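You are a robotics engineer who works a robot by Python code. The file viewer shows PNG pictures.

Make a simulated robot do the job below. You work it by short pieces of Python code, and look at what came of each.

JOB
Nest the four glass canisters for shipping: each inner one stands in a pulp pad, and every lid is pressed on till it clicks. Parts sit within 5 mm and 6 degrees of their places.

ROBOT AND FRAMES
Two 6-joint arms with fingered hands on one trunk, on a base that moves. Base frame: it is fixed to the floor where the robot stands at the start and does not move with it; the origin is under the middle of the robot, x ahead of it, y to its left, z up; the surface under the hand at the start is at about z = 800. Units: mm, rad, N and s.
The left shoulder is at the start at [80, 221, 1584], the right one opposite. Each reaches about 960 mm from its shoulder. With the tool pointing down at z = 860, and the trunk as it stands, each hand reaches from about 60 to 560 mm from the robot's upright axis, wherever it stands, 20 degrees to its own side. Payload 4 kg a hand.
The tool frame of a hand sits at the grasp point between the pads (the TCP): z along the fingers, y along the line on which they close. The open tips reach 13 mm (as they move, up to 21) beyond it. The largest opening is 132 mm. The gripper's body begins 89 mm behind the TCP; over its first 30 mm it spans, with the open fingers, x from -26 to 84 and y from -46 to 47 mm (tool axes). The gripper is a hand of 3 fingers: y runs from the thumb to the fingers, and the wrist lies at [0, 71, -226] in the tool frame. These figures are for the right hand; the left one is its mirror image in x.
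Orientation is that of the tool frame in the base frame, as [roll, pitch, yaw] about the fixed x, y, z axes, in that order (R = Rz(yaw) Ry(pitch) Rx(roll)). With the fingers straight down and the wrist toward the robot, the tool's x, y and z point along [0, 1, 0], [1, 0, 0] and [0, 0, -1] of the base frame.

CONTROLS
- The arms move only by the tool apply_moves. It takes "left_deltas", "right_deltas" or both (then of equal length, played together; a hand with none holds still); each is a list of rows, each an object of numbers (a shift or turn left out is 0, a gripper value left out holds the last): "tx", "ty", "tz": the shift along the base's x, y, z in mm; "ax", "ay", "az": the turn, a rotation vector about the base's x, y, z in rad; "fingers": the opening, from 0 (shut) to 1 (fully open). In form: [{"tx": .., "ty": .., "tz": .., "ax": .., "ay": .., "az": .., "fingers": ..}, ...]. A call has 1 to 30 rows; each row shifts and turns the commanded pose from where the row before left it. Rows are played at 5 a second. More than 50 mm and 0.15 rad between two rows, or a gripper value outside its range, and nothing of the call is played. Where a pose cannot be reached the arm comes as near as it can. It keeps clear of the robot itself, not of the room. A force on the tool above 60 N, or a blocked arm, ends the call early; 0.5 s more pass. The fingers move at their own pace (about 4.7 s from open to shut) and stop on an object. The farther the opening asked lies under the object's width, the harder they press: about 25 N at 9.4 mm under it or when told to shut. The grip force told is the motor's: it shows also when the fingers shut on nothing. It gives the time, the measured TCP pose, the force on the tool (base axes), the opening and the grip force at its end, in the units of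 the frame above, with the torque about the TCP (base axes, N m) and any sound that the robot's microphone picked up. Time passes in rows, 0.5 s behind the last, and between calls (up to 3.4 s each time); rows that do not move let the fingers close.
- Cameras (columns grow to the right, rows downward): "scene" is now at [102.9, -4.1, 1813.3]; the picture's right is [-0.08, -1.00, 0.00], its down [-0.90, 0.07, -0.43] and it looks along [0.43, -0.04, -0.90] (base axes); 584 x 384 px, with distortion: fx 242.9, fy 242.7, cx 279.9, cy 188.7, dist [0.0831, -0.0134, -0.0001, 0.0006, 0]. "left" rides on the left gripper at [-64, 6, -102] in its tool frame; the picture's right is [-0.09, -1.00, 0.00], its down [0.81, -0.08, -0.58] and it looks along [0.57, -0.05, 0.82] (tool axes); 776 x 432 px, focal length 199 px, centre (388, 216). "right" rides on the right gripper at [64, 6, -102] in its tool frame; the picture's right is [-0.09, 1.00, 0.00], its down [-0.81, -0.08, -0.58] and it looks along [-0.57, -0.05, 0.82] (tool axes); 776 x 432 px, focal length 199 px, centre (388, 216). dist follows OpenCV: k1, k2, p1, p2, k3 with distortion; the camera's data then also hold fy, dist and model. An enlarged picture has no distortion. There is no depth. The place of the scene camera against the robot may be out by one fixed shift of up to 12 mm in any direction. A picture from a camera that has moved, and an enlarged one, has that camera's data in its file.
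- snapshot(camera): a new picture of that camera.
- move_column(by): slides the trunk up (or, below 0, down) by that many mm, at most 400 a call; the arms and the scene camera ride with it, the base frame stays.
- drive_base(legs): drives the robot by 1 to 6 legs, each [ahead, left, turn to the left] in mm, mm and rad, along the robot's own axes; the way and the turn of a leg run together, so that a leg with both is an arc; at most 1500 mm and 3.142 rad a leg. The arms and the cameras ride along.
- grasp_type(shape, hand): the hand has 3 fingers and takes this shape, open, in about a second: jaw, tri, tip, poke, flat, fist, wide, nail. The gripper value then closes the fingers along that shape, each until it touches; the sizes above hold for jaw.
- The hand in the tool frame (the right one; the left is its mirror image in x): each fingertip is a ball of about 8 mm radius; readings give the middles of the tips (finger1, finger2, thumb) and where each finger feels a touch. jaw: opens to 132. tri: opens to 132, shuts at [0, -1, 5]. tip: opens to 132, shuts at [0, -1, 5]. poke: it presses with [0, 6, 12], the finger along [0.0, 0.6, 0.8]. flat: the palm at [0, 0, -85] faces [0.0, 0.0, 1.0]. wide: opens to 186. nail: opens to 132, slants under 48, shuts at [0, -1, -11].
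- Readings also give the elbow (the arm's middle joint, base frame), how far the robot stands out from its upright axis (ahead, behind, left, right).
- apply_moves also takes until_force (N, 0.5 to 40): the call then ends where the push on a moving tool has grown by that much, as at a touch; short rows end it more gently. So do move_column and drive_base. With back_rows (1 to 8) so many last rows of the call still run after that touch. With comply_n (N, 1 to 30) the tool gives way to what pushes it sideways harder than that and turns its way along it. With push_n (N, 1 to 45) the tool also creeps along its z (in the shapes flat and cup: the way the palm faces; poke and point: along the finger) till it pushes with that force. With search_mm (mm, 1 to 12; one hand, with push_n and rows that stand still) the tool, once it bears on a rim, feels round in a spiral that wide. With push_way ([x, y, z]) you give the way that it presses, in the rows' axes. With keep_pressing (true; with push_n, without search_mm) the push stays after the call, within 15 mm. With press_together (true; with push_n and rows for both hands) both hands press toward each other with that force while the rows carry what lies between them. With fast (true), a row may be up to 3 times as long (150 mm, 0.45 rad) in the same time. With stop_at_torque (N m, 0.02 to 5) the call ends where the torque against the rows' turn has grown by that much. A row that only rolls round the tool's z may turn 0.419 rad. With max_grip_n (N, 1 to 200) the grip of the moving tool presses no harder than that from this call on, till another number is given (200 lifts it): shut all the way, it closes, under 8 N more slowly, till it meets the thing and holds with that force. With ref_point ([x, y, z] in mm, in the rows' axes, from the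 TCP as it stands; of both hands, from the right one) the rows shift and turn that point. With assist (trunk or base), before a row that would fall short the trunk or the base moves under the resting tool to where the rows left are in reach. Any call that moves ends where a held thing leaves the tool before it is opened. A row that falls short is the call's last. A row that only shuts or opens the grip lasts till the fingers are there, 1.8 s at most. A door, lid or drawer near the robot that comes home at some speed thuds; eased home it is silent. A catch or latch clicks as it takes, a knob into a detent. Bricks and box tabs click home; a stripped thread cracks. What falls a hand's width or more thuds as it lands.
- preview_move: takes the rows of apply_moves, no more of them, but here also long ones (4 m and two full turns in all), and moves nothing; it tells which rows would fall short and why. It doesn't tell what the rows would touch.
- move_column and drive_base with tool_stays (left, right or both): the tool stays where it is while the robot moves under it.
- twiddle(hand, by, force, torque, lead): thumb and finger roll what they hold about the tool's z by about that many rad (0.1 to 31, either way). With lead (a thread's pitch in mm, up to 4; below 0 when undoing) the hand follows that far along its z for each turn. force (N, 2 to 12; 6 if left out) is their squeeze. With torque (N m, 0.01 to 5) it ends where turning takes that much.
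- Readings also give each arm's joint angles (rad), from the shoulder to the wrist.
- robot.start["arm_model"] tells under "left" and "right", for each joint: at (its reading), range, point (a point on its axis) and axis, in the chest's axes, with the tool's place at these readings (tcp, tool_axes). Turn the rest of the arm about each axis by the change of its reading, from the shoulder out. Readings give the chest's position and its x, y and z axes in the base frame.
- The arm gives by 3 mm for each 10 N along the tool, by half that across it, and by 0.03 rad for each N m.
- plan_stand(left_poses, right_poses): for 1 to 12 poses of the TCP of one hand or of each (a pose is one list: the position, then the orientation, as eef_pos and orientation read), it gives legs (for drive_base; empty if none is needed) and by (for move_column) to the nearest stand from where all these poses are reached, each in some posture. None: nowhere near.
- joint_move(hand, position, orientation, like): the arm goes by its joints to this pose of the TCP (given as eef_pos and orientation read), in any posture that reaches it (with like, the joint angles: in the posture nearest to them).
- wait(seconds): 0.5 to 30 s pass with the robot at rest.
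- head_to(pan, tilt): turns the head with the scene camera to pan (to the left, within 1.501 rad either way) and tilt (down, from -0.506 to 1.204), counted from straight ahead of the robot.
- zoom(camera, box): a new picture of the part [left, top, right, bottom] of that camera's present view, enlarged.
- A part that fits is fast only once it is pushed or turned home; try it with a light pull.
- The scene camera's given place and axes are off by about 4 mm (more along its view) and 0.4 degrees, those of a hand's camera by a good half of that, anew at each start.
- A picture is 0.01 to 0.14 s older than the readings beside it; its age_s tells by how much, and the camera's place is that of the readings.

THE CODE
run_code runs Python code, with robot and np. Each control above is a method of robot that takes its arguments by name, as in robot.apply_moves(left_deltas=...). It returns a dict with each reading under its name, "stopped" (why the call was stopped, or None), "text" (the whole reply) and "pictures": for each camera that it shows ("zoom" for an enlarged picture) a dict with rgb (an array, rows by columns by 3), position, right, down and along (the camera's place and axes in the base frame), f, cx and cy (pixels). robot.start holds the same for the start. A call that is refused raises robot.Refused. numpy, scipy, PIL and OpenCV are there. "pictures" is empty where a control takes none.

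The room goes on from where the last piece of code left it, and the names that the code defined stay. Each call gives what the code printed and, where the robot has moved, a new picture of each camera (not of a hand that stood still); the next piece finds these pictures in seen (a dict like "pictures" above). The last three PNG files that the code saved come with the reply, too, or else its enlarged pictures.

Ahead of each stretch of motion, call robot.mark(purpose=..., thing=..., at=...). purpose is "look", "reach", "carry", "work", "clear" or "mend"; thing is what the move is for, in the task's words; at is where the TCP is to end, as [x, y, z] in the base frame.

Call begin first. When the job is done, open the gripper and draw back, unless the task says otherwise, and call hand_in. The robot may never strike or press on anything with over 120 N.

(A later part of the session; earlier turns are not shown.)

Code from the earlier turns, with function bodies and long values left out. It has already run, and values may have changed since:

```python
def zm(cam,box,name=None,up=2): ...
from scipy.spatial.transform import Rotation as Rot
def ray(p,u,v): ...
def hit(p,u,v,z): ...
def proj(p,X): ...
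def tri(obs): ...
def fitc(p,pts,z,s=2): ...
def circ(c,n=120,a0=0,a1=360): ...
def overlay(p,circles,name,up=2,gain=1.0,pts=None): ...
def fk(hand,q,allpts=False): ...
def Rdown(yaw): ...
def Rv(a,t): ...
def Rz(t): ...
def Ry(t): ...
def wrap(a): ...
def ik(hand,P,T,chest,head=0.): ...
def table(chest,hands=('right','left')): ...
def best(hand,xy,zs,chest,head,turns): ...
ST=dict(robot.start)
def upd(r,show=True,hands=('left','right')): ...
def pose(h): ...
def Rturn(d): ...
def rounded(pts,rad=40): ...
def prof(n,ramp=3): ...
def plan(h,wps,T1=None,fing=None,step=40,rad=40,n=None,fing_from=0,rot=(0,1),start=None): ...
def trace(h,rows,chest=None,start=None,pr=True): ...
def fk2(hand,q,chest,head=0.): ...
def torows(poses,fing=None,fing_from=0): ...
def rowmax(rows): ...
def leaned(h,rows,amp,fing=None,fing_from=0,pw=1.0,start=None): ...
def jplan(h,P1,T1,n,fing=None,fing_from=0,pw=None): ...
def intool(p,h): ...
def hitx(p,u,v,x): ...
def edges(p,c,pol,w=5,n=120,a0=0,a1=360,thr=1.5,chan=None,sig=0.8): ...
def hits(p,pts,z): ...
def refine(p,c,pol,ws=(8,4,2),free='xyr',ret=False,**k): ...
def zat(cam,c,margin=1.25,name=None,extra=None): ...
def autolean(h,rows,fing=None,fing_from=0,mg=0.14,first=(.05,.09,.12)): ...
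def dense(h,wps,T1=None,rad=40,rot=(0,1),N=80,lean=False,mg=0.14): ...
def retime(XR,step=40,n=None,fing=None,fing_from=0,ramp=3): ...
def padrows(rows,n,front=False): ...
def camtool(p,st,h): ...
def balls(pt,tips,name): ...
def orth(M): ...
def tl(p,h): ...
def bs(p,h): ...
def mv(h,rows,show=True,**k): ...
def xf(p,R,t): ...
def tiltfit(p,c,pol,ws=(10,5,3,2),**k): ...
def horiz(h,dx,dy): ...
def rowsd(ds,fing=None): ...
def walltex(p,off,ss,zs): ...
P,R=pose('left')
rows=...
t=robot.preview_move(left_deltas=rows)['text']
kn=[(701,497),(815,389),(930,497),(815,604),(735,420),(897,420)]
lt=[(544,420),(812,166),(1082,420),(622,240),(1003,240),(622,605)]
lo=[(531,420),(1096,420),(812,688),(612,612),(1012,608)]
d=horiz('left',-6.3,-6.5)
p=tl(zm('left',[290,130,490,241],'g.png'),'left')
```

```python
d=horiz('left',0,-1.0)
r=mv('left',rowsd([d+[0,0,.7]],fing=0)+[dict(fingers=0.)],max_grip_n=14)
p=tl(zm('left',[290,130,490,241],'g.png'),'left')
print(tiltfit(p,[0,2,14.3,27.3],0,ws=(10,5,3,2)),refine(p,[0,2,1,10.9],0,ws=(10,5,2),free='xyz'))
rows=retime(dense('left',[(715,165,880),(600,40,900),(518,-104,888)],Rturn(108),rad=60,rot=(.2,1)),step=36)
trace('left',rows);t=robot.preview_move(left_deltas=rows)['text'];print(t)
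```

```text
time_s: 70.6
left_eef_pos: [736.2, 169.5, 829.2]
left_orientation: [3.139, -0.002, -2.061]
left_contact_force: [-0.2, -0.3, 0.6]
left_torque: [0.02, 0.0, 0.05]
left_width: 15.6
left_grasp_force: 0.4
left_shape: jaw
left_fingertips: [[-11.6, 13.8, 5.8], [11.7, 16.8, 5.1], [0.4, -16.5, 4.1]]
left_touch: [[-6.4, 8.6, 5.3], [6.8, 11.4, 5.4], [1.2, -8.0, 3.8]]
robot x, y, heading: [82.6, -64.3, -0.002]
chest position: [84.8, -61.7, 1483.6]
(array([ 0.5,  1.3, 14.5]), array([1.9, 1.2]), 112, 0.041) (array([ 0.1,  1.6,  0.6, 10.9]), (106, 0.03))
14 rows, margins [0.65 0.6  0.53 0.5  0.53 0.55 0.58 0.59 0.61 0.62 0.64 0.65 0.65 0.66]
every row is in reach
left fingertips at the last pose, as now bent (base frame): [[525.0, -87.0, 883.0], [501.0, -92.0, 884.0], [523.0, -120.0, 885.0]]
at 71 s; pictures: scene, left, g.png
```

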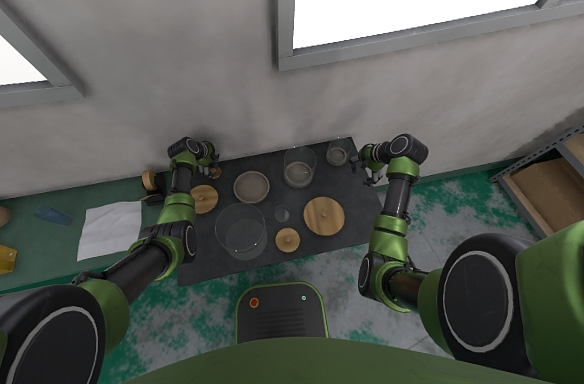

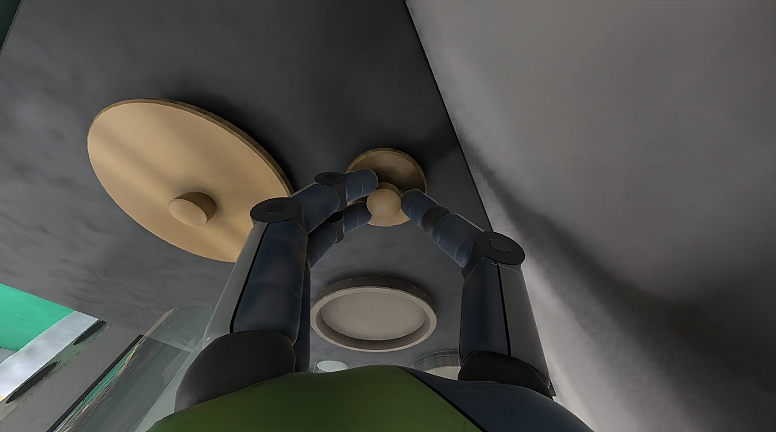

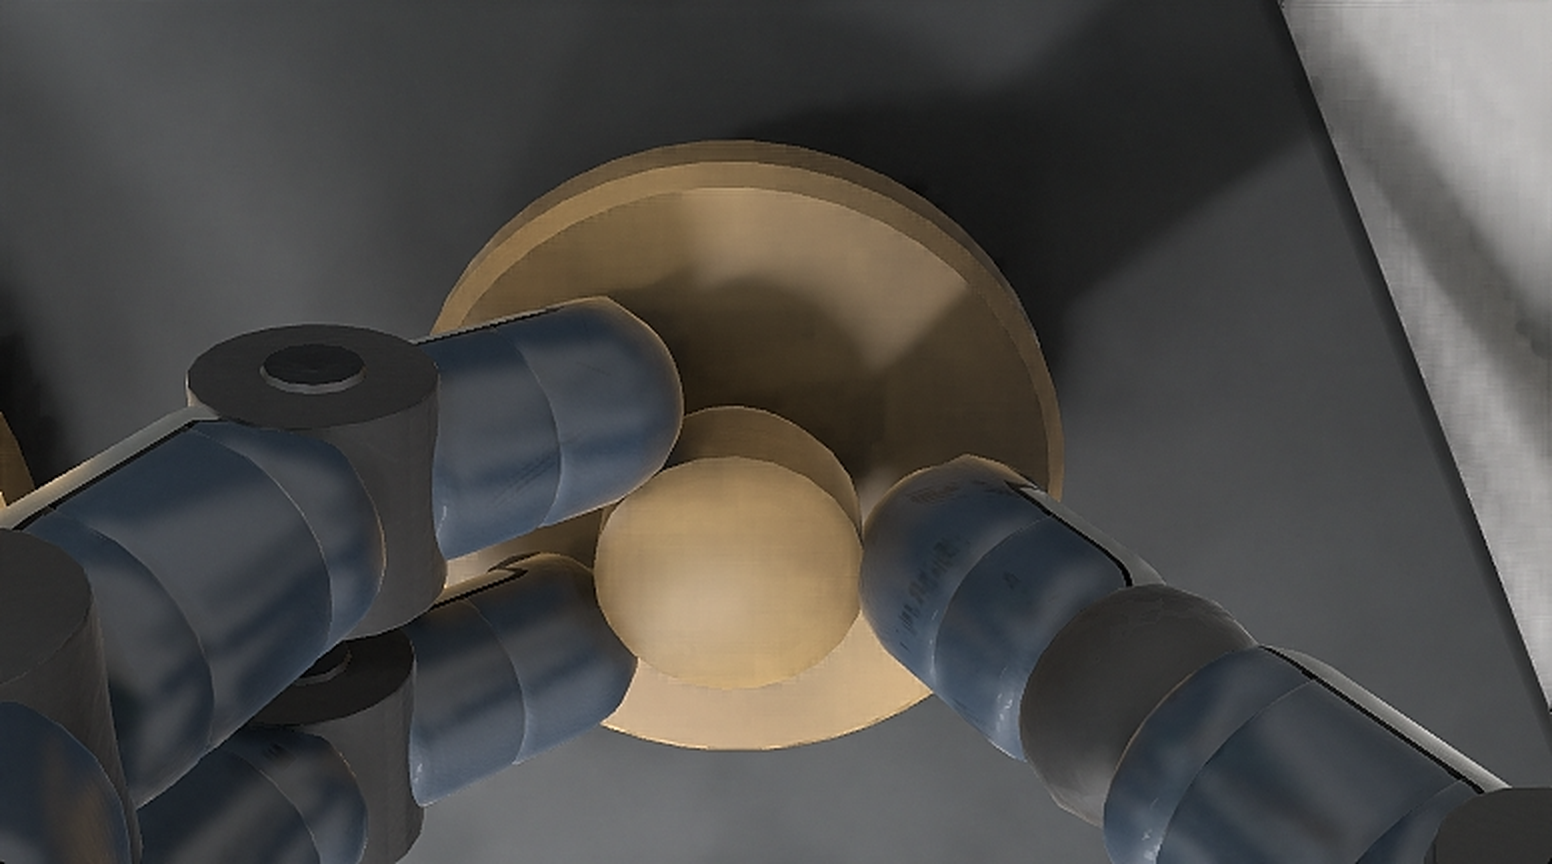

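```python
robot.mark(purpose='carry',thing='smallest lid',at=[518,-104,868])
P,R=pose('left')
rows=[dict(fingers=0.)]+retime(dense('left',[P+[-3,0,30],(640,-70,905),(518,-104,888)],Rturn(108),rad=70,rot=(.25,1)),step=38)
trace('left',rows);t=robot.preview_move(left_deltas=rows)['text'];print(t)
if t.startswith('every'):
    r=mv('left',rows)
    p=tl(zm('left',[280,110,500,232],'g.png'),'left')
    print(tiltfit(p,[0,2,14.3,27.3],0,ws=(10,5,3,2)),refine(p,[0,2,1,10.9],0,ws=(10,5,2),free='xyz'))
    q=bs(zm('right',[270,280,400,352],'side.png'),'right')
```

```text
15 rows, margins [0.67 0.65 0.6  0.51 0.42 0.42 0.45 0.47 0.49 0.52 0.55 0.59 0.63 0.65
 0.66]
every row is in reach
left fingertips at the last pose, as now bent (base frame): [[525.0, -87.0, 883.0], [501.0, -92.0, 884.0], [523.0, -120.0, 885.0]]
time_s: 74.1
left_eef_pos: [518.1, -104.3, 889.9]
left_orientation: [-3.139, 0.002, -2.832]
left_contact_force: [0.0, -0.5, -0.7]
left_torque: [0.01, -0.02, 0.02]
left_width: 15.6
left_grasp_force: 10.1
left_shape: jaw
left_fingertips: [[-12.2, 11.9, 4.7], [11.9, 15.0, 4.9], [0.8, -15.2, 2.2]]
left_touch: [[-7.3, 8.0, 5.2], [6.6, 10.2, 4.2], [2.0, -9.8, 2.7]]
robot x, y, heading: [82.6, -64.3, -0.002]
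chest position: [84.4, -64.1, 1483.7]
(array([ 0.1,  1.1, 12.9]), array([ 3.2, -0.7]), 107, 0.047) (array([ 0.8,  1.5,  0.8, 10.9]), (78, 0.08))
at 74 s; pictures: scene, left, g.png, side.png
```

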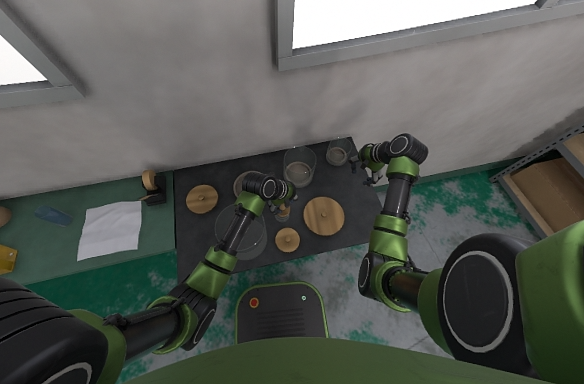

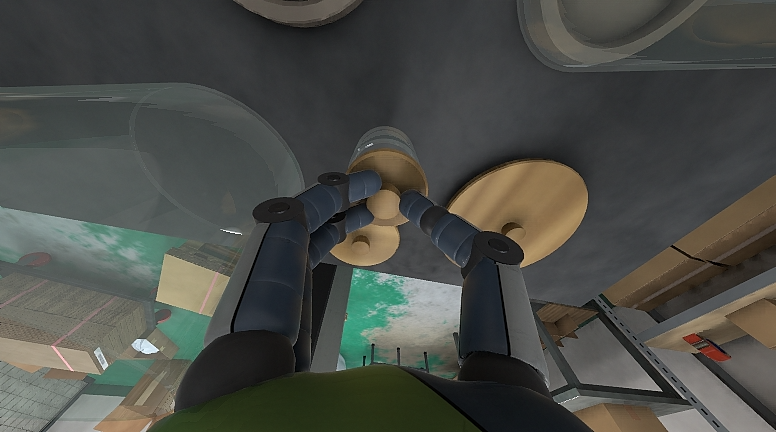

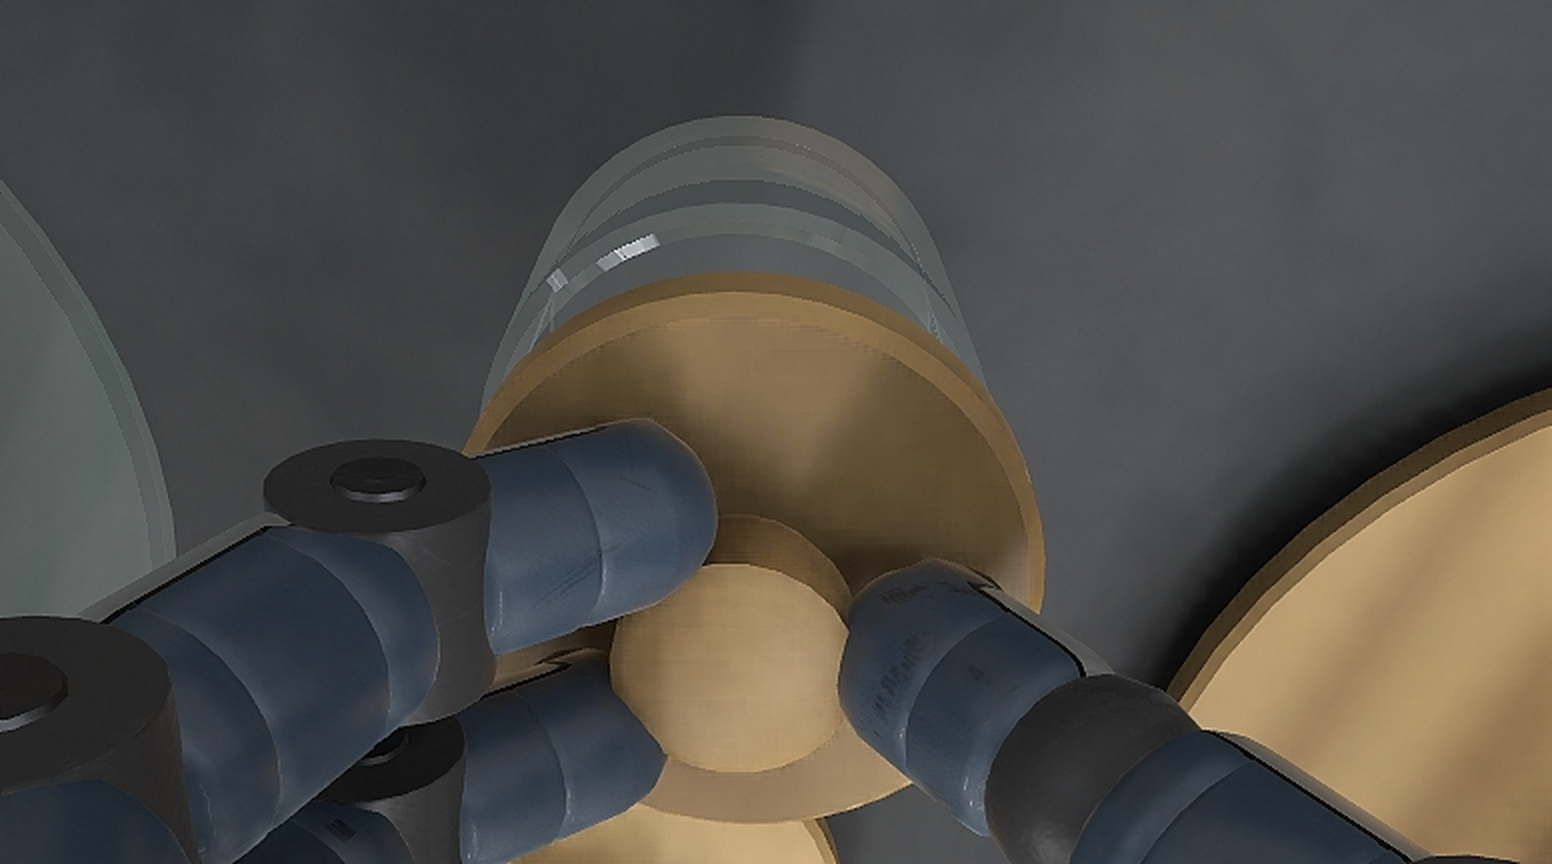

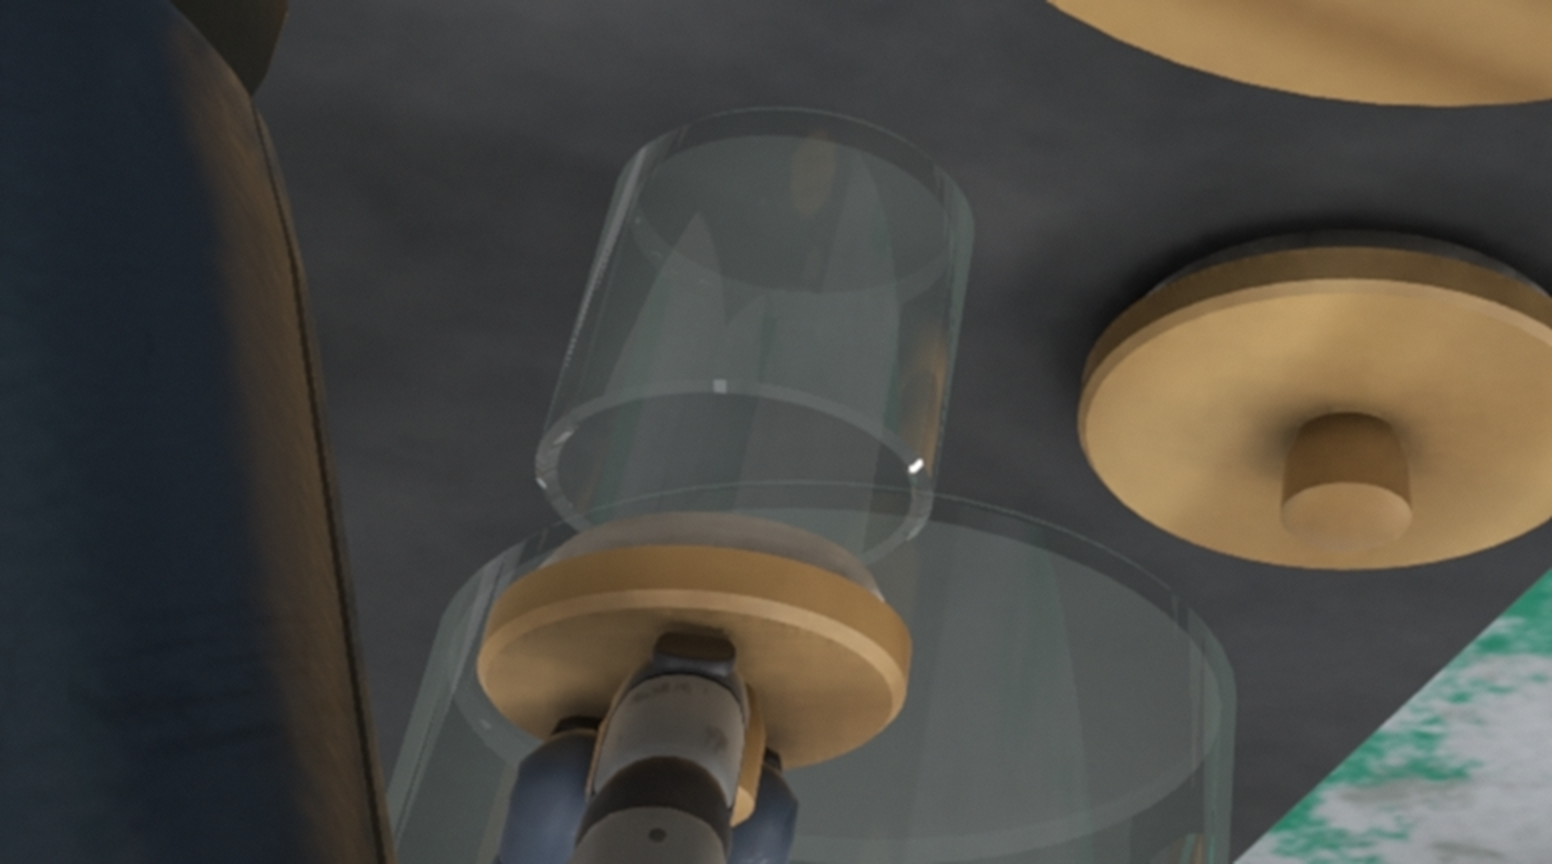

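```python
print(fitc(p,[(482,405),(505,335),(550,270),(735,203),(930,290),(985,385)],41))
a=refine(p,[0,2.5,41,29],0,ws=(8,4,2),a0=100,a1=260,thr=.6,free='xyz');b=refine(p,[*a[0][:3],26],+1,ws=(4,3,2),a0=120,a1=240,thr=.6,free='xyz');c=refine(p,[*a[0][:2],87,29],-1,ws=(8,4,2),a0=130,a1=230,thr=.6,free='xyz');print(a,b,c)
t1=tiltfit(p,[0,1.1,13,27.3],0,ws=(4,3,2));t2=tiltfit(p,[0,1.1,14.5,28.8],-1,ws=(6,4,3,2),a0=80,a1=280);print(t1,t2)
overlay(p,[a[0],b[0],c[0]],'o.png',gain=1.8)
# side view from the right hand's camera
print(fitc(q,[(535,468),(720,380),(933,500),(620,395),(840,405),(570,525),(900,548)],849))
e=fitc(q,[(535,468),(720,380),(933,500),(620,395),(840,405),(570,525),(900,548)],849)
print('side rim',tiltfit(q,[e[0],e[1],849,29],-1,ws=(8,4,2),thr=.5))
e=fitc(q,[(477,660),(700,590),(908,680),(580,603),(830,617)],875);print(e)
print('side lid',tiltfit(q,[e[0],e[1],875,28.8],-1,ws=(6,4,2),thr=.5))
```

```text
[-0.9  2.2 56.8  0.1]
(array([ 0.1,  1.9, 42.2, 29. ]), (108, 0.04)) (array([ 0.2,  1.9, 42.4, 26. ]), (112, 0.01)) (array([ 0.5,  2.1, 86.1, 29. ]), (120, 0.0))
(array([ 0. ,  1.1, 12.7]), array([ 3. , -0.8]), 111, 0.047) (array([-0.1,  1.1, 14.1]), array([ 1.7, -1.1]), 122, 0.014)
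[ 5.176e+02 -1.003e+02  5.820e+01  3.000e-01]
side rim (array([ 518.8, -103.6,  850.5]), array([-0.2, -0.1]), 143, 0.084)
[513.9 -94.4  61.5   0.7]
side lid (array([ 519.5, -106.9,  879.4]), array([-1.1, -1.7]), 132, 0.069)
at 74 s; pictures: o.png
```

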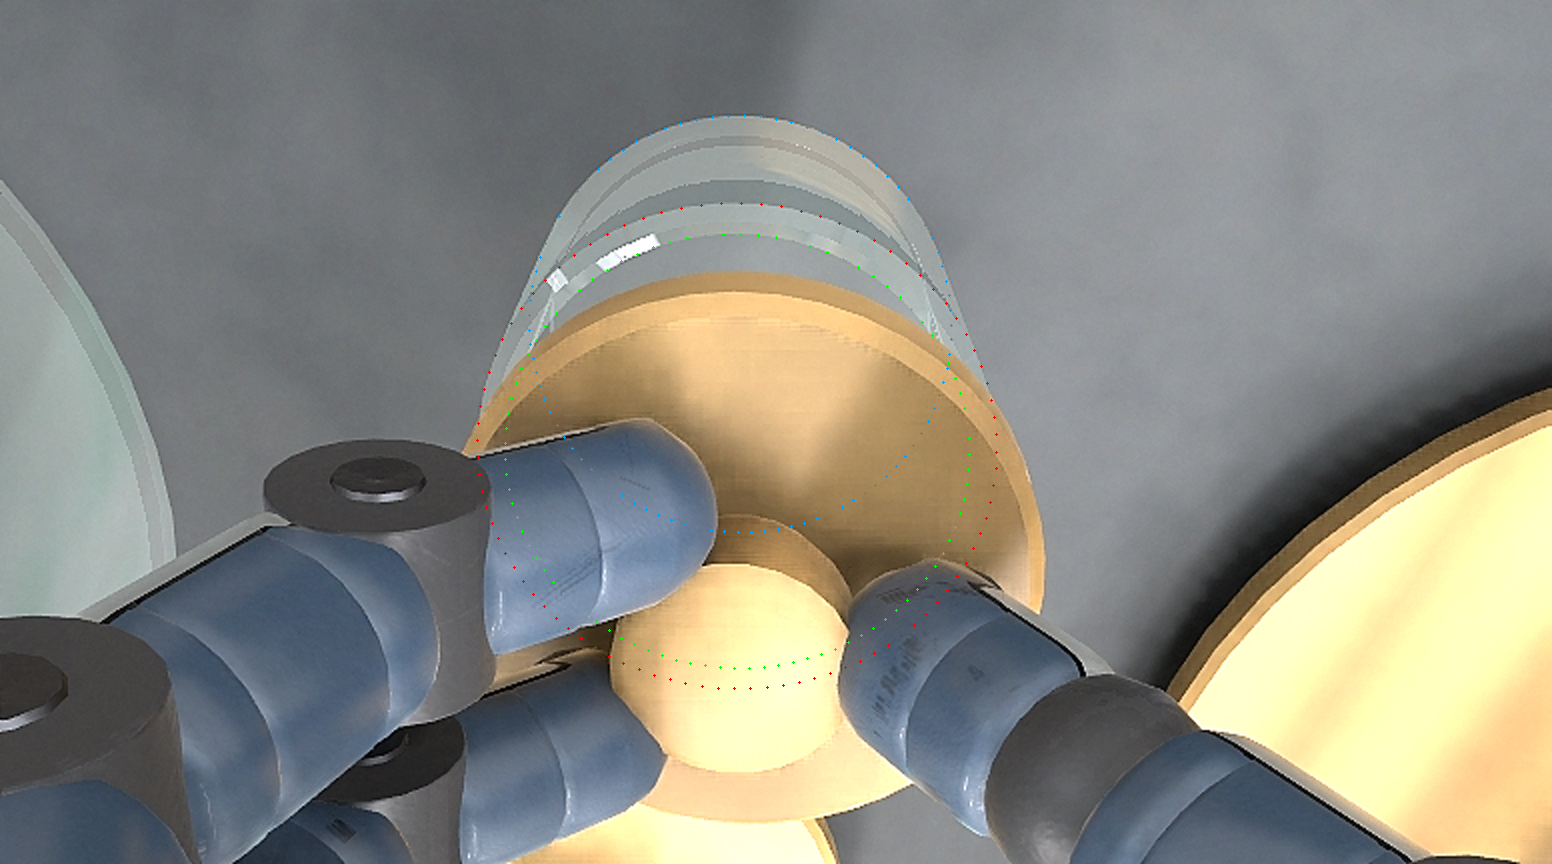

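```python
def level_rows(h,tilt,held,target,dzs):
    """tilt (deg, tool x,y) and centre of the held part, and the target's centre, all in tool axes"""
    P,R=pose(h); nrm=R@Rot.from_rotvec([*np.radians(tilt),0]).as_matrix()[:,2]
    rv=np.cross(nrm,[0,0,-1.]); Rn=Rot.from_rotvec(rv).as_matrix()@R
    d=R@np.array(target)-Rn@np.array(held); print('gap',round(-d[2],1),'shift',np.round(d[:2],1),'turn deg',np.round(np.degrees(rv),1)); d[2]=0
    k=min(2,len(dzs));rows=[]
    for i,dz in enumerate(dzs):
        w=1/k if i<k else 0
        rows.append(dict(tx=float(d[0]*w),ty=float(d[1]*w),tz=-float(dz),ax=float(rv[0]*w),ay=float(rv[1]*w),az=0.))
    return rows
P,R=pose('left');Dpos=P+R@[.15,1.9,42.3];print(Dpos)
r=mv('left',level_rows('left',(1.9,-.9),(0,1.1,12.8),(.15,1.9,42.3),[4,5,4,3,2,2,1.5,1.5,1,1]),until_force=4)
p=tl(zm('left',[280,110,500,232],'g.png'),'left')
print(tiltfit(p,[0,1.1,14.2,28.8],-1,ws=(6,4,3,2),a0=80,a1=280),refine(p,[0,1,66,29],-1,ws=(10,6,4,2),a0=130,a1=230,thr=.6,free='xyz'))
q=bs(zm('right',[270,280,400,352],'side.png'),'right')
```

```text
[ 517.49225923 -102.61471403  847.59500074]
gap 29.6 shift [0.  0.3] turn deg [1.6 1.6 0. ]
time_s: 76.7
left_eef_pos: [517.4, -104.2, 868.9]
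left_orientation: [3.107, -0.015, -2.827]
left_contact_force: [-0.7, 0.3, 0.1]
left_torque: [0.01, 0.0, -0.02]
left_width: 16.1
left_grasp_force: 13.9
left_shape: jaw
left_fingertips: [[-12.2, 11.9, 4.7], [11.9, 15.1, 3.8], [-0.2, -14.9, 2.2]]
left_touch: [[-6.6, 8.3, 4.9], [7.9, 10.8, 3.2], [1.7, -8.8, 2.5]]
robot x, y, heading: [82.6, -64.3, -0.002]
chest position: [84.6, -64.1, 1483.6]
stopped in row 10 (left hand): the force on the tool changed by as much as was asked; the commanded pose now lies on the row's line, as far along as the tool got
(array([-0.1,  1.5, 13. ]), array([1.3, 0.2]), 118, 0.006) (array([-0.4, -0.4, 63.7, 29. ]), (120, 0.0))
at 77 s; pictures: scene, left, g.png, side.png
```

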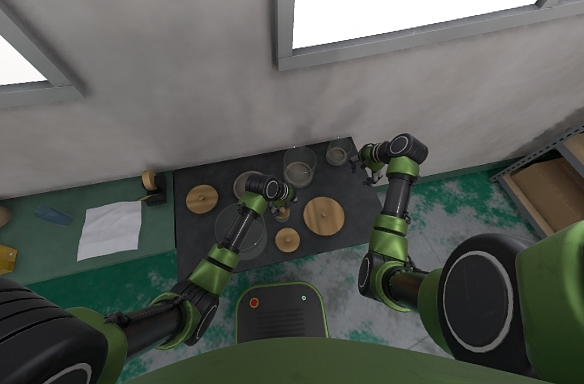

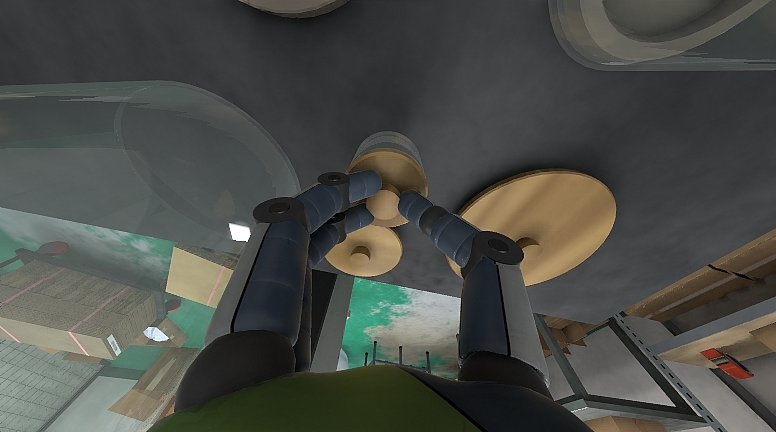

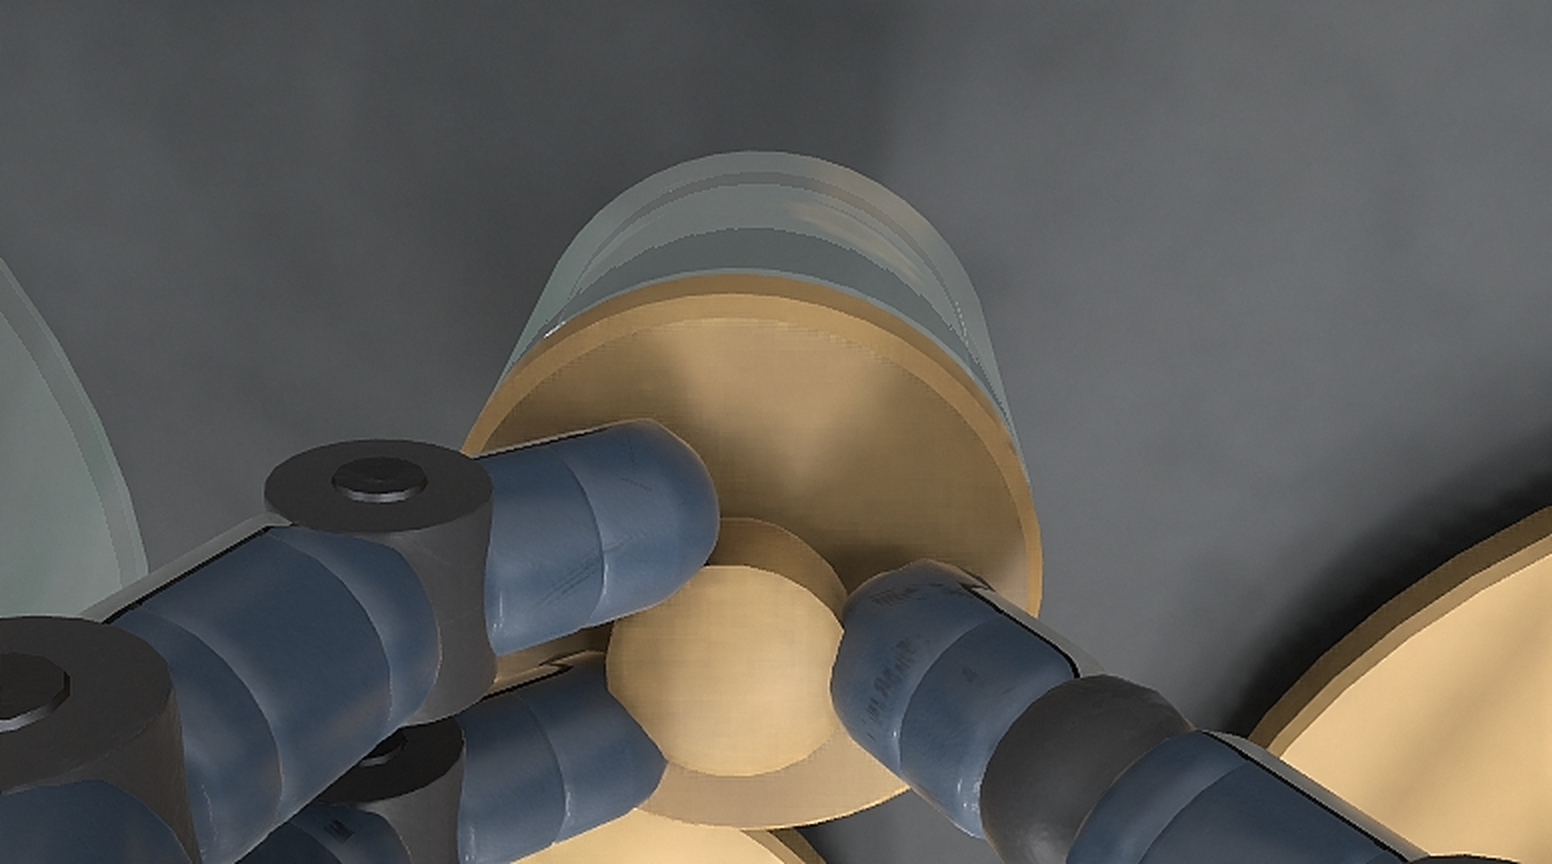

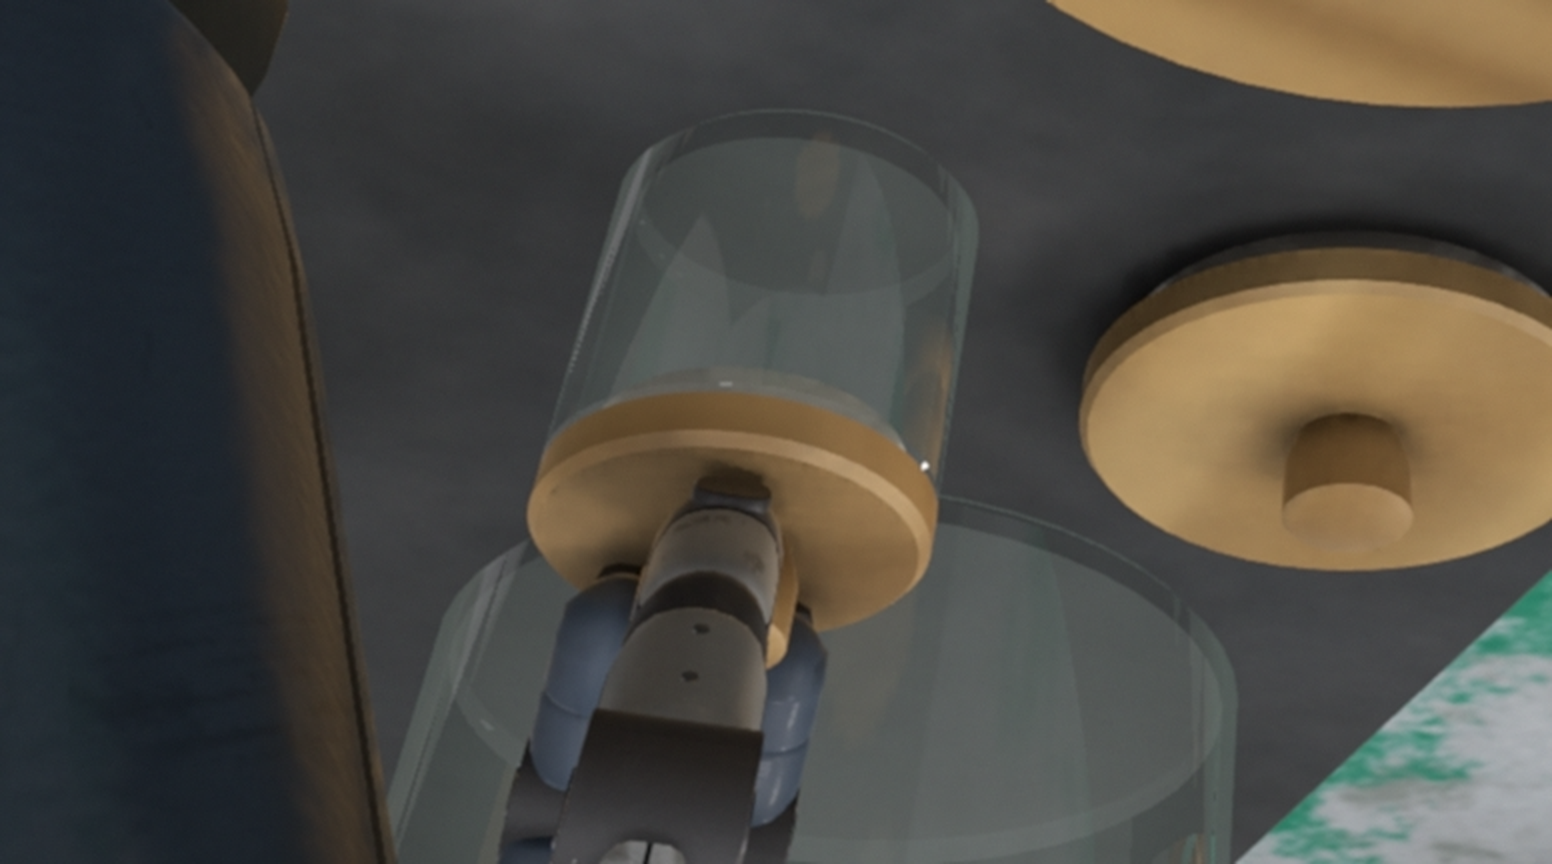

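```python
robot.mark(purpose='work',thing='smallest lid',at=[517,-104,866])
r=mv('left',[dict(tz=-1.3)]*9,until_force=22)
p=tl(zm('left',[280,110,500,232],'g.png'),'left')
print(tiltfit(p,[0,1.1,13,28.8],-1,ws=(6,4,3,2),a0=80,a1=280),refine(p,[0,0,61,29],-1,ws=(10,6,4,2),a0=130,a1=230,thr=.6,free='xyz'))
q=bs(zm('right',[270,280,400,352],'side.png'),'right')
```

```text
time_s: 79.3
left_eef_pos: [518.7, -105.4, 866.9]
left_orientation: [3.111, -0.018, -2.824]
left_contact_force: [-0.3, 0.1, 3.3]
left_torque: [0.02, -0.01, 0.02]
left_width: 17.5
left_grasp_force: 14.2
left_shape: jaw
left_fingertips: [[-12.0, 12.2, 3.7], [11.9, 15.1, 3.8], [0.1, -15.1, 2.1]]
left_touch: [[-8.1, 8.6, 3.6], [7.9, 11.4, 4.3], [0.3, -9.3, 3.1]]
robot x, y, heading: [82.6, -64.3, -0.002]
chest position: [84.6, -64.2, 1483.4]
heard: snap
stopped in row 9 (left hand): the force on the tool changed by as much as was asked; the commanded pose now lies on the row's line, as far along as the tool got
(array([-0.2,  2.2, 11.2]), array([0.1, 1.7]), 129, 0.026) (array([-0.3,  0.7, 61.8, 29. ]), (120, 0.0))
at 79 s; pictures: scene, g.png, side.png
```

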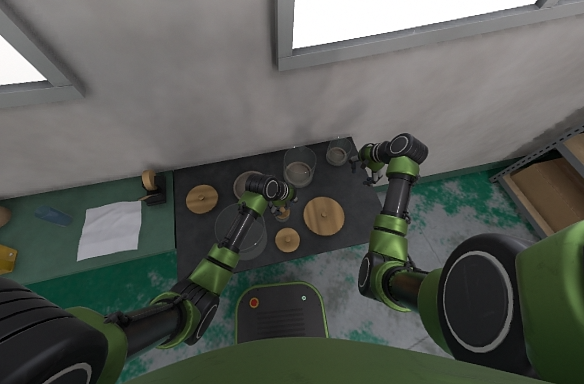

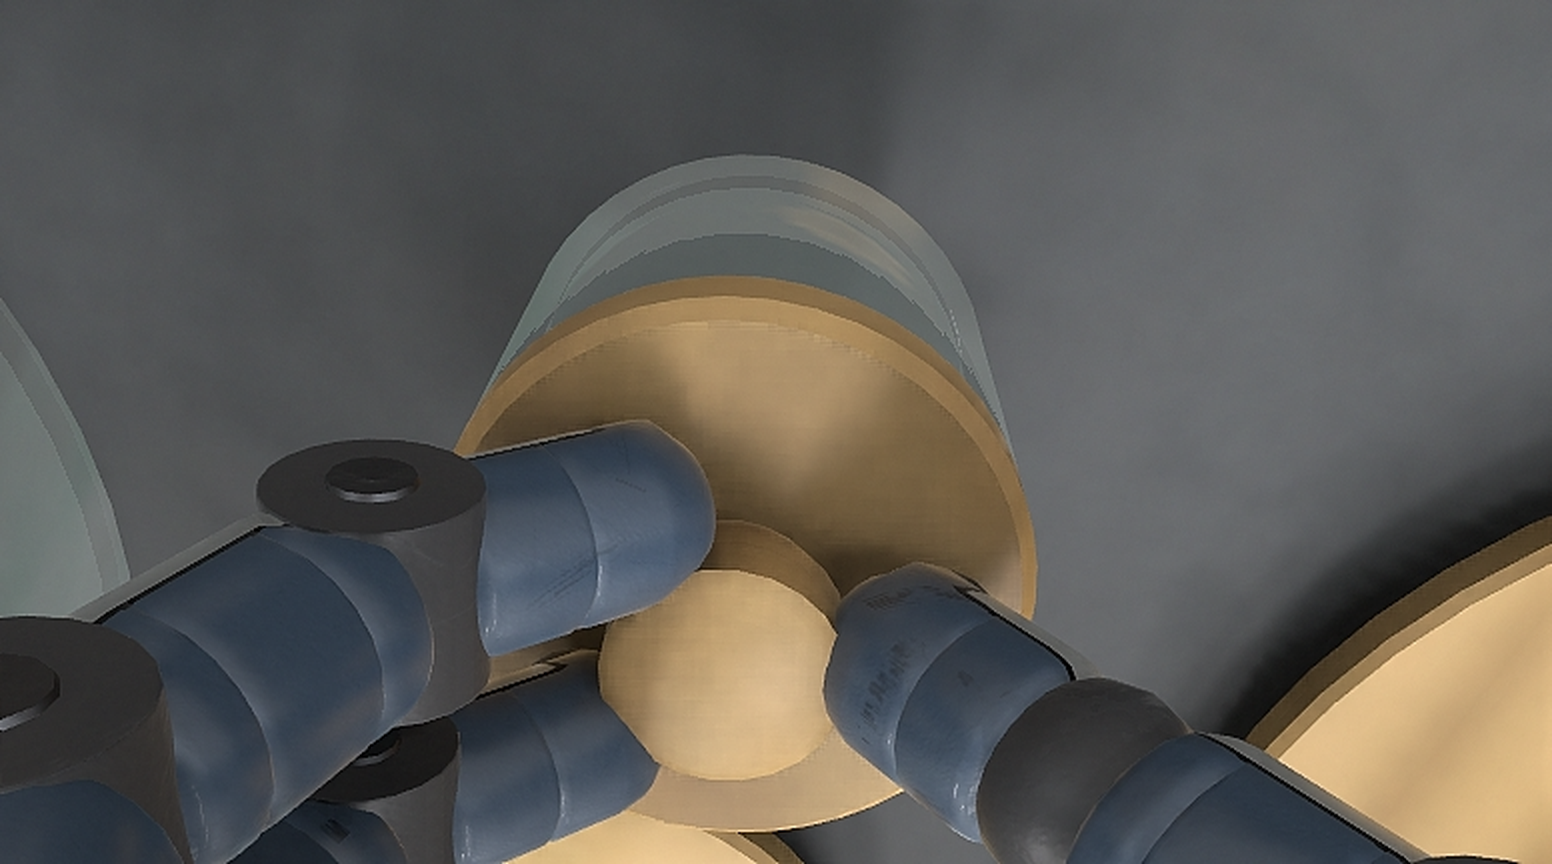

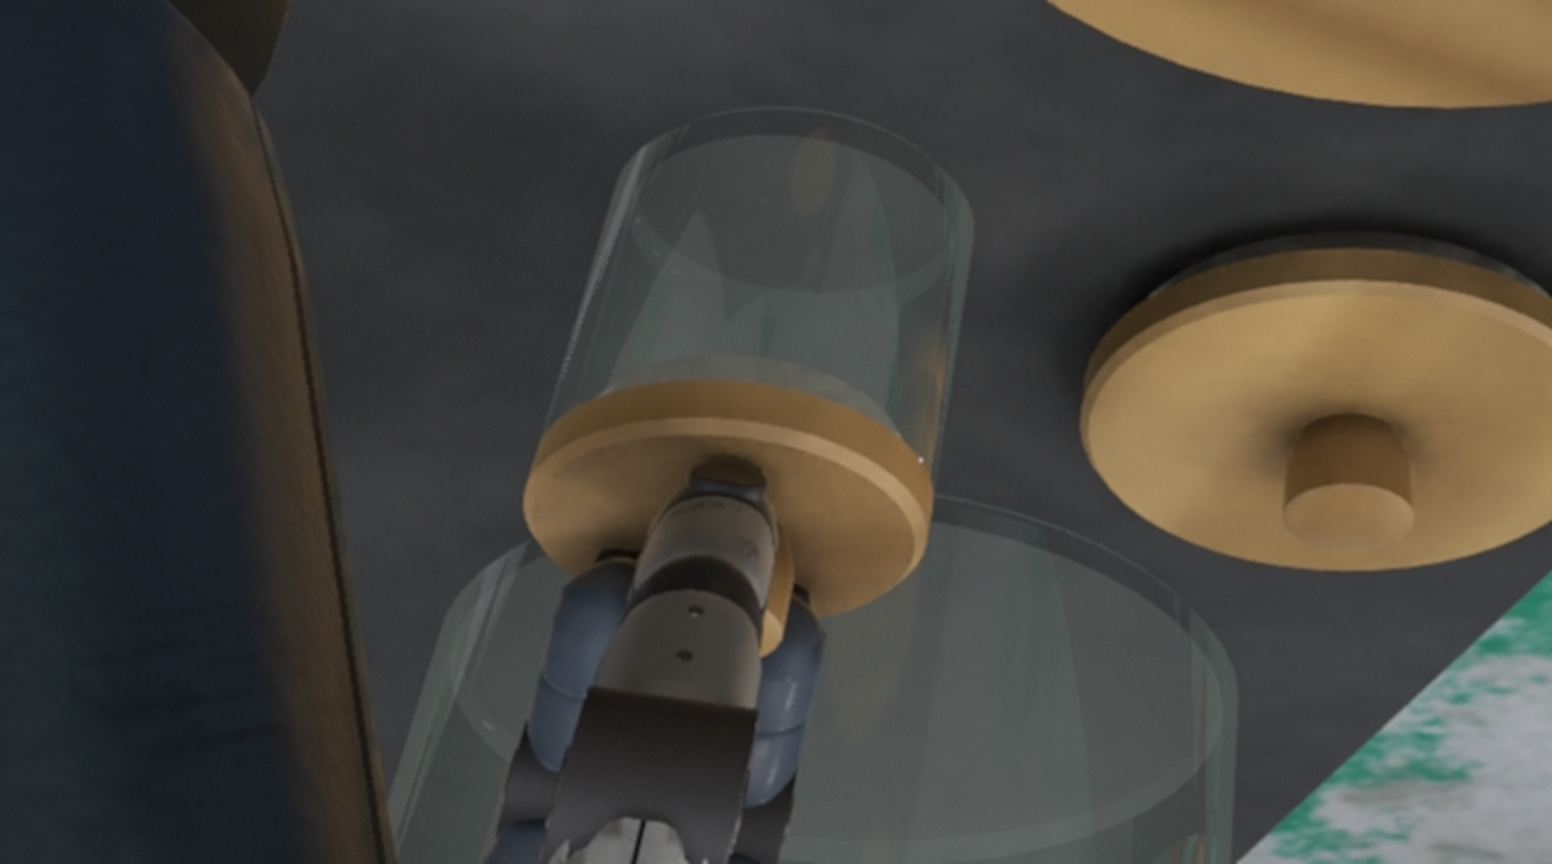

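```python
Apos=np.array([436,39,967.]);padLpos=np.array([650,13,817.])
p=bs(zm('left',[0,60,320,238]),'left')
print('A foot from left cam',refine(p,[436,39,803,80],-1,ws=(14,8,4,2),a0=-80,a1=-10,thr=.6,free='xy'))
hd=ST['robot x, y, heading'][2]
for chz in (1484,1584):
  ch=np.array([85,-63,chz])
  for cfg in (+1,-1):
    print('trunk',chz,'fingers inside' if cfg>0 else 'thumb inside')
    for d in range(30,181,15):
        c=np.array([0,cfg*71,9.]);T=Rturn(d);s='%4d pick %.2f |'%(d,ik('left',padLpos+[0,0,-8]-T@c,T,ch,hd)[1])
        for th,z in ((0,995),(19,1000),(38,1000),(38,930),(38,865)):
            Tt=T@Rv([1,0,0],cfg*np.radians(th));P_=np.array([*Apos[:2],z])-Tt@c;q,m=ik('left',P_,Tt,ch,hd);s+=' %.2f'%m
        print(s,np.round(q,2),np.round(P_))
```

```text
A foot from left cam (array([434.1,  41.1, 803. ,  80. ]), (110, 0.0))
trunk 1484 fingers inside
  30 pick 0.17 | -0.32 -0.47 -0.51 -0.50 -0.44 [-0.11  0.07  0.    1.43  1.15 -2.45  1.19] [392.  14. 916.]
  45 pick 0.31 | -0.16 -0.28 -0.33 -0.31 -0.27 [-0.04  0.    0.    1.51  1.24 -2.27  1.31] [400.   3. 916.]
  60 pick 0.46 | 0.01 -0.08 -0.14 -0.12 -0.08 [ 0.02 -0.08  0.    1.59  1.3  -2.08  1.38] [411.  -5. 916.]
  75 pick 0.62 | 0.17 0.12 0.06 0.09 0.13 [ 0.07 -0.17  0.    1.68  1.33 -1.88  1.44] [423. -10. 916.]
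  90 pick 0.79 | 0.31 0.33 0.29 0.32 0.36 [ 0.09 -0.27  0.    1.77  1.35 -1.64  1.48] [436. -11. 916.]
 105 pick 0.90 | 0.36 0.28 0.33 0.52 0.63 [ 0.09 -0.36  0.    1.84  1.38 -1.38  1.51] [449. -10. 916.]
 120 pick 0.89 | 0.36 0.25 0.26 0.46 0.66 [ 0.03 -0.46  0.    1.9   1.4  -1.06  1.54] [461.  -5. 916.]
 135 pick 0.60 | 0.20 0.22 0.21 0.41 0.62 [-0.1  -0.53  0.    1.94  1.43 -0.68  1.58] [472.   3. 916.]
 150 pick 0.23 | -0.03 0.04 0.18 0.39 0.58 [-0.3  -0.57  0.    1.97  1.41 -0.22  1.69] [480.  14. 916.]
 165 pick -0.10 | -0.01 0.08 0.19 0.39 0.58 [-0.54 -0.57  0.    1.96 -1.43 -0.27 -1.66] [485.  26. 916.]
 180 pick 0.31 | 0.23 0.22 0.21 0.42 0.63 [-0.73 -0.52  0.    1.94 -1.43 -0.72 -1.57] [486.  39. 916.]
trunk 1484 thumb inside
  30 pick -0.37 | -0.48 -0.38 -0.19 0.04 0.24 [-0.5  -0.26  0.    2.02  0.03 -1.77  1.03] [480.  64. 916.]
  45 pick -0.16 | -0.38 -0.31 -0.18 0.04 0.24 [-0.51 -0.24  0.    2.    0.03 -1.77  1.3 ] [472.  75. 916.]
  60 pick 0.46 | -0.26 -0.22 -0.17 0.05 0.25 [-0.51 -0.22  0.    1.98  0.04 -1.76  1.57] [461.  83. 916.]
  75 pick 0.48 | -0.12 -0.13 -0.16 0.06 0.25 [-0.51 -0.2   0.    1.96  0.03 -1.75  1.83] [449.  88. 916.]
  90 pick 0.58 | 0.03 -0.04 -0.16 0.06 0.26 [-0.5  -0.18  0.    1.94  0.03 -1.75  2.08] [436.  89. 916.]
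 105 pick 0.72 | 0.21 0.05 -0.15 0.07 0.26 [-0.49 -0.16  0.    1.92  0.03 -1.74  2.32] [423.  88. 916.]
 120 pick 0.88 | 0.15 0.13 -0.14 0.08 0.27 [-0.47 -0.14  0.    1.91  0.02 -1.74  2.57] [411.  83. 916.]
 135 pick 0.71 | 0.10 0.16 -0.14 0.08 0.20 [-0.44 -0.13  0.    1.9   0.01 -1.73  2.8 ] [400.  75. 916.]
 150 pick 0.30 | 0.07 -0.02 -0.14 -0.04 -0.04 [-0.42 -0.13  0.    1.9   0.   -1.73  3.04] [392.  64. 916.]
 165 pick -0.09 | 0.07 0.01 -0.14 -0.01 -0.01 [-0.39 -0.13  0.    1.9  -0.   -1.73 -3.01] [387.  52. 916.]
 180 pick 0.39 | 0.10 0.16 -0.14 0.08 0.23 [-0.37 -0.13  0.    1.9  -0.01 -1.74 -2.78] [386.  39. 916.]
trunk 1584 fingers inside
  30 pick -0.22 | -0.09 -0.33 -0.48 -0.39 -0.25 [-0.11  0.18  0.    0.98  0.86 -2.26  0.79] [392.  14. 916.]
  45 pick -0.22 | 0.07 -0.15 -0.30 -0.23 -0.12 [-0.04  0.1   0.    1.08  1.02 -2.13  0.94] [400.   3. 916.]
  60 pick -0.22 | 0.23 0.05 -0.10 -0.05 0.03 [ 0.02  0.01  0.    1.19  1.15 -1.98  1.05] [411.  -5. 916.]
  75 pick -0.22 | 0.40 0.27 0.11 0.16 0.22 [ 0.07 -0.08  0.    1.29  1.25 -1.79  1.14] [423. -10. 916.]
  90 pick -0.23 | 0.56 0.50 0.34 0.38 0.43 [ 0.09 -0.18  0.    1.38  1.34 -1.58  1.19] [436. -11. 916.]
 105 pick -0.23 | 0.61 0.54 0.61 0.65 0.68 [ 0.09 -0.27  0.    1.46  1.44 -1.33  1.22] [449. -10. 916.]
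 120 pick -0.23 | 0.55 0.51 0.55 0.72 0.79 [ 0.03 -0.36  0.    1.52  1.56 -1.04  1.22] [461.  -5. 916.]
 135 pick -0.23 | 0.28 0.49 0.51 0.65 0.73 [-0.1  -0.43  0.    1.57  1.77 -0.69  1.15] [472.   3. 916.]
 150 pick -0.23 | -0.01 0.12 0.48 0.61 0.49 [-0.3  -0.47  0.    1.59  2.37 -0.32  0.7 ] [480.  14. 916.]
 165 pick -0.23 | 0.03 0.18 0.49 0.61 0.61 [-0.54 -0.46  0.    1.59 -2.25 -0.35 -0.8 ] [485.  26. 916.]
 180 pick -0.23 | 0.31 0.49 0.51 0.66 0.73 [-0.73 -0.42  0.    1.56 -1.74 -0.73 -1.16] [486.  39. 916.]
trunk 1584 thumb inside
  30 pick -0.99 | -0.25 -0.09 0.13 0.34 0.52 [-0.5  -0.25  0.    1.71  0.03 -1.48  1.02] [480.  64. 916.]
  45 pick -0.80 | -0.15 -0.02 0.14 0.34 0.53 [-0.51 -0.23  0.    1.69  0.03 -1.48  1.29] [472.  75. 916.]
  60 pick -0.58 | -0.04 0.06 0.14 0.35 0.54 [-0.51 -0.2   0.    1.67  0.04 -1.47  1.56] [461.  83. 916.]
  75 pick -0.33 | 0.10 0.16 0.15 0.35 0.54 [-0.51 -0.18  0.    1.65  0.03 -1.46  1.82] [449.  88. 916.]
  90 pick -0.08 | 0.26 0.26 0.16 0.36 0.55 [-0.5  -0.16  0.    1.63  0.03 -1.46  2.07] [436.  89. 916.]
 105 pick 0.60 | 0.45 0.35 0.16 0.37 0.56 [-0.49 -0.14  0.    1.62  0.03 -1.45  2.32] [423.  88. 916.]
 120 pick 0.82 | 0.42 0.41 0.17 0.37 0.44 [-0.47 -0.13  0.    1.6   0.02 -1.45  2.56] [411.  83. 916.]
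 135 pick 0.95 | 0.37 0.31 0.17 0.20 0.20 [-0.44 -0.12  0.    1.59  0.01 -1.44  2.8 ] [400.  75. 916.]
 150 pick 0.48 | 0.13 0.00 -0.04 -0.03 -0.03 [-0.42 -0.11  0.    1.59  0.   -1.44  3.04] [392.  64. 916.]
 165 pick -0.07 | 0.20 0.04 -0.01 -0.01 -0.01 [-0.39 -0.11  0.    1.59 -0.   -1.44 -3.01] [387.  52. 916.]
 180 pick 0.59 | 0.38 0.34 0.17 0.23 0.23 [-0.37 -0.12  0.    1.59 -0.01 -1.44 -2.77] [386.  39. 916.]
at 79 s; pictures: 177_zoom.png
```

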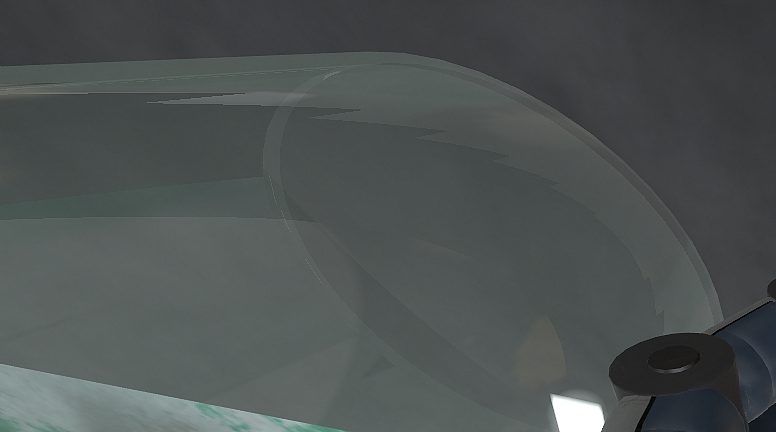

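```python
Apos=np.array([434.5,40.5,967.])
PL,RL=pose('left');PR,RR=pose('right')
robot.mark(purpose='clear',thing='smallest lid',at=[691,-45,850])
mv('left',[dict(fingers=30/132,tz=0.)],show=False)
TLp=Rturn(125);pick=padLpos-71*TLp[:,1];pick[2]=850
L=retime(dense('left',[PL+[0,0,32],(640,-60,895),pick],TLp,rad=40,rot=(.2,1)),step=30)
Rr=retime(dense('right',[(535,-190,925),(518.5,-104.5,900)],Rturn(-122),rad=60),step=36,fing=34)
n=len(Rr)+3;L=padrows(L,n);Rr=padrows(Rr,n,True);trace('left',L);trace('right',Rr)
t=robot.preview_move(left_deltas=L,right_deltas=Rr)['text'];print(t)
if t.startswith('every'):
    robot.mark(purpose='reach',thing='smallest canister',at=[518,-104,868])
    r=upd(robot.apply_moves(left_deltas=L,right_deltas=Rr))
    p=tl(zm('right',[280,110,500,232],'g.png'),'right')
    pl=tl(zm('left',[170,70,480,243],'g2.png'),'left')
```

```text
15 rows, margins [0.66 0.65 0.66 0.67 0.68 0.68 0.69 0.7  0.71 0.72 0.73 0.73 0.73 0.73
 0.73]
15 rows, margins [0.55 0.55 0.55 0.55 0.56 0.57 0.59 0.61 0.64 0.66 0.66 0.63 0.59 0.57
 0.57]
every row is in reach
left fingertips at the last pose, as now bent (base frame): [[689.0, -20.0, 844.0], [671.0, -36.0, 844.0], [703.0, -61.0, 845.0]]
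right fingertips at the last pose, as now bent (base frame): [[514.0, -133.0, 896.0], [493.0, -121.0, 896.0], [534.0, -79.0, 897.0]]
time_s: 84.4
left_eef_pos: [691.1, -43.1, 847.2]
left_orientation: [3.13, -0.001, -2.535]
left_contact_force: [-0.7, 0.3, -0.5]
left_torque: [0.02, 0.03, -0.05]
left_width: 30.0
left_grasp_force: 0.1
left_shape: jaw
left_fingertips: [[-12.0, 23.9, 5.8], [12.5, 22.6, 4.7], [0.5, -24.7, 4.5]]
right_eef_pos: [517.2, -101.8, 900.1]
right_orientation: [-3.141, 0.001, -0.563]
right_contact_force: [1.0, -0.1, 0.7]
right_torque: [-0.01, 0.01, -0.03]
right_width: 33.4
right_grasp_force: 0.0
right_shape: jaw
right_fingertips: [[12.2, 25.6, 5.1], [-12.1, 24.7, 6.1], [-0.1, -26.2, 4.3]]
robot x, y, heading: [82.6, -64.3, -0.002]
chest position: [84.5, -61.8, 1483.5]
at 84 s; pictures: scene, right, left, g.png, g2.png
```

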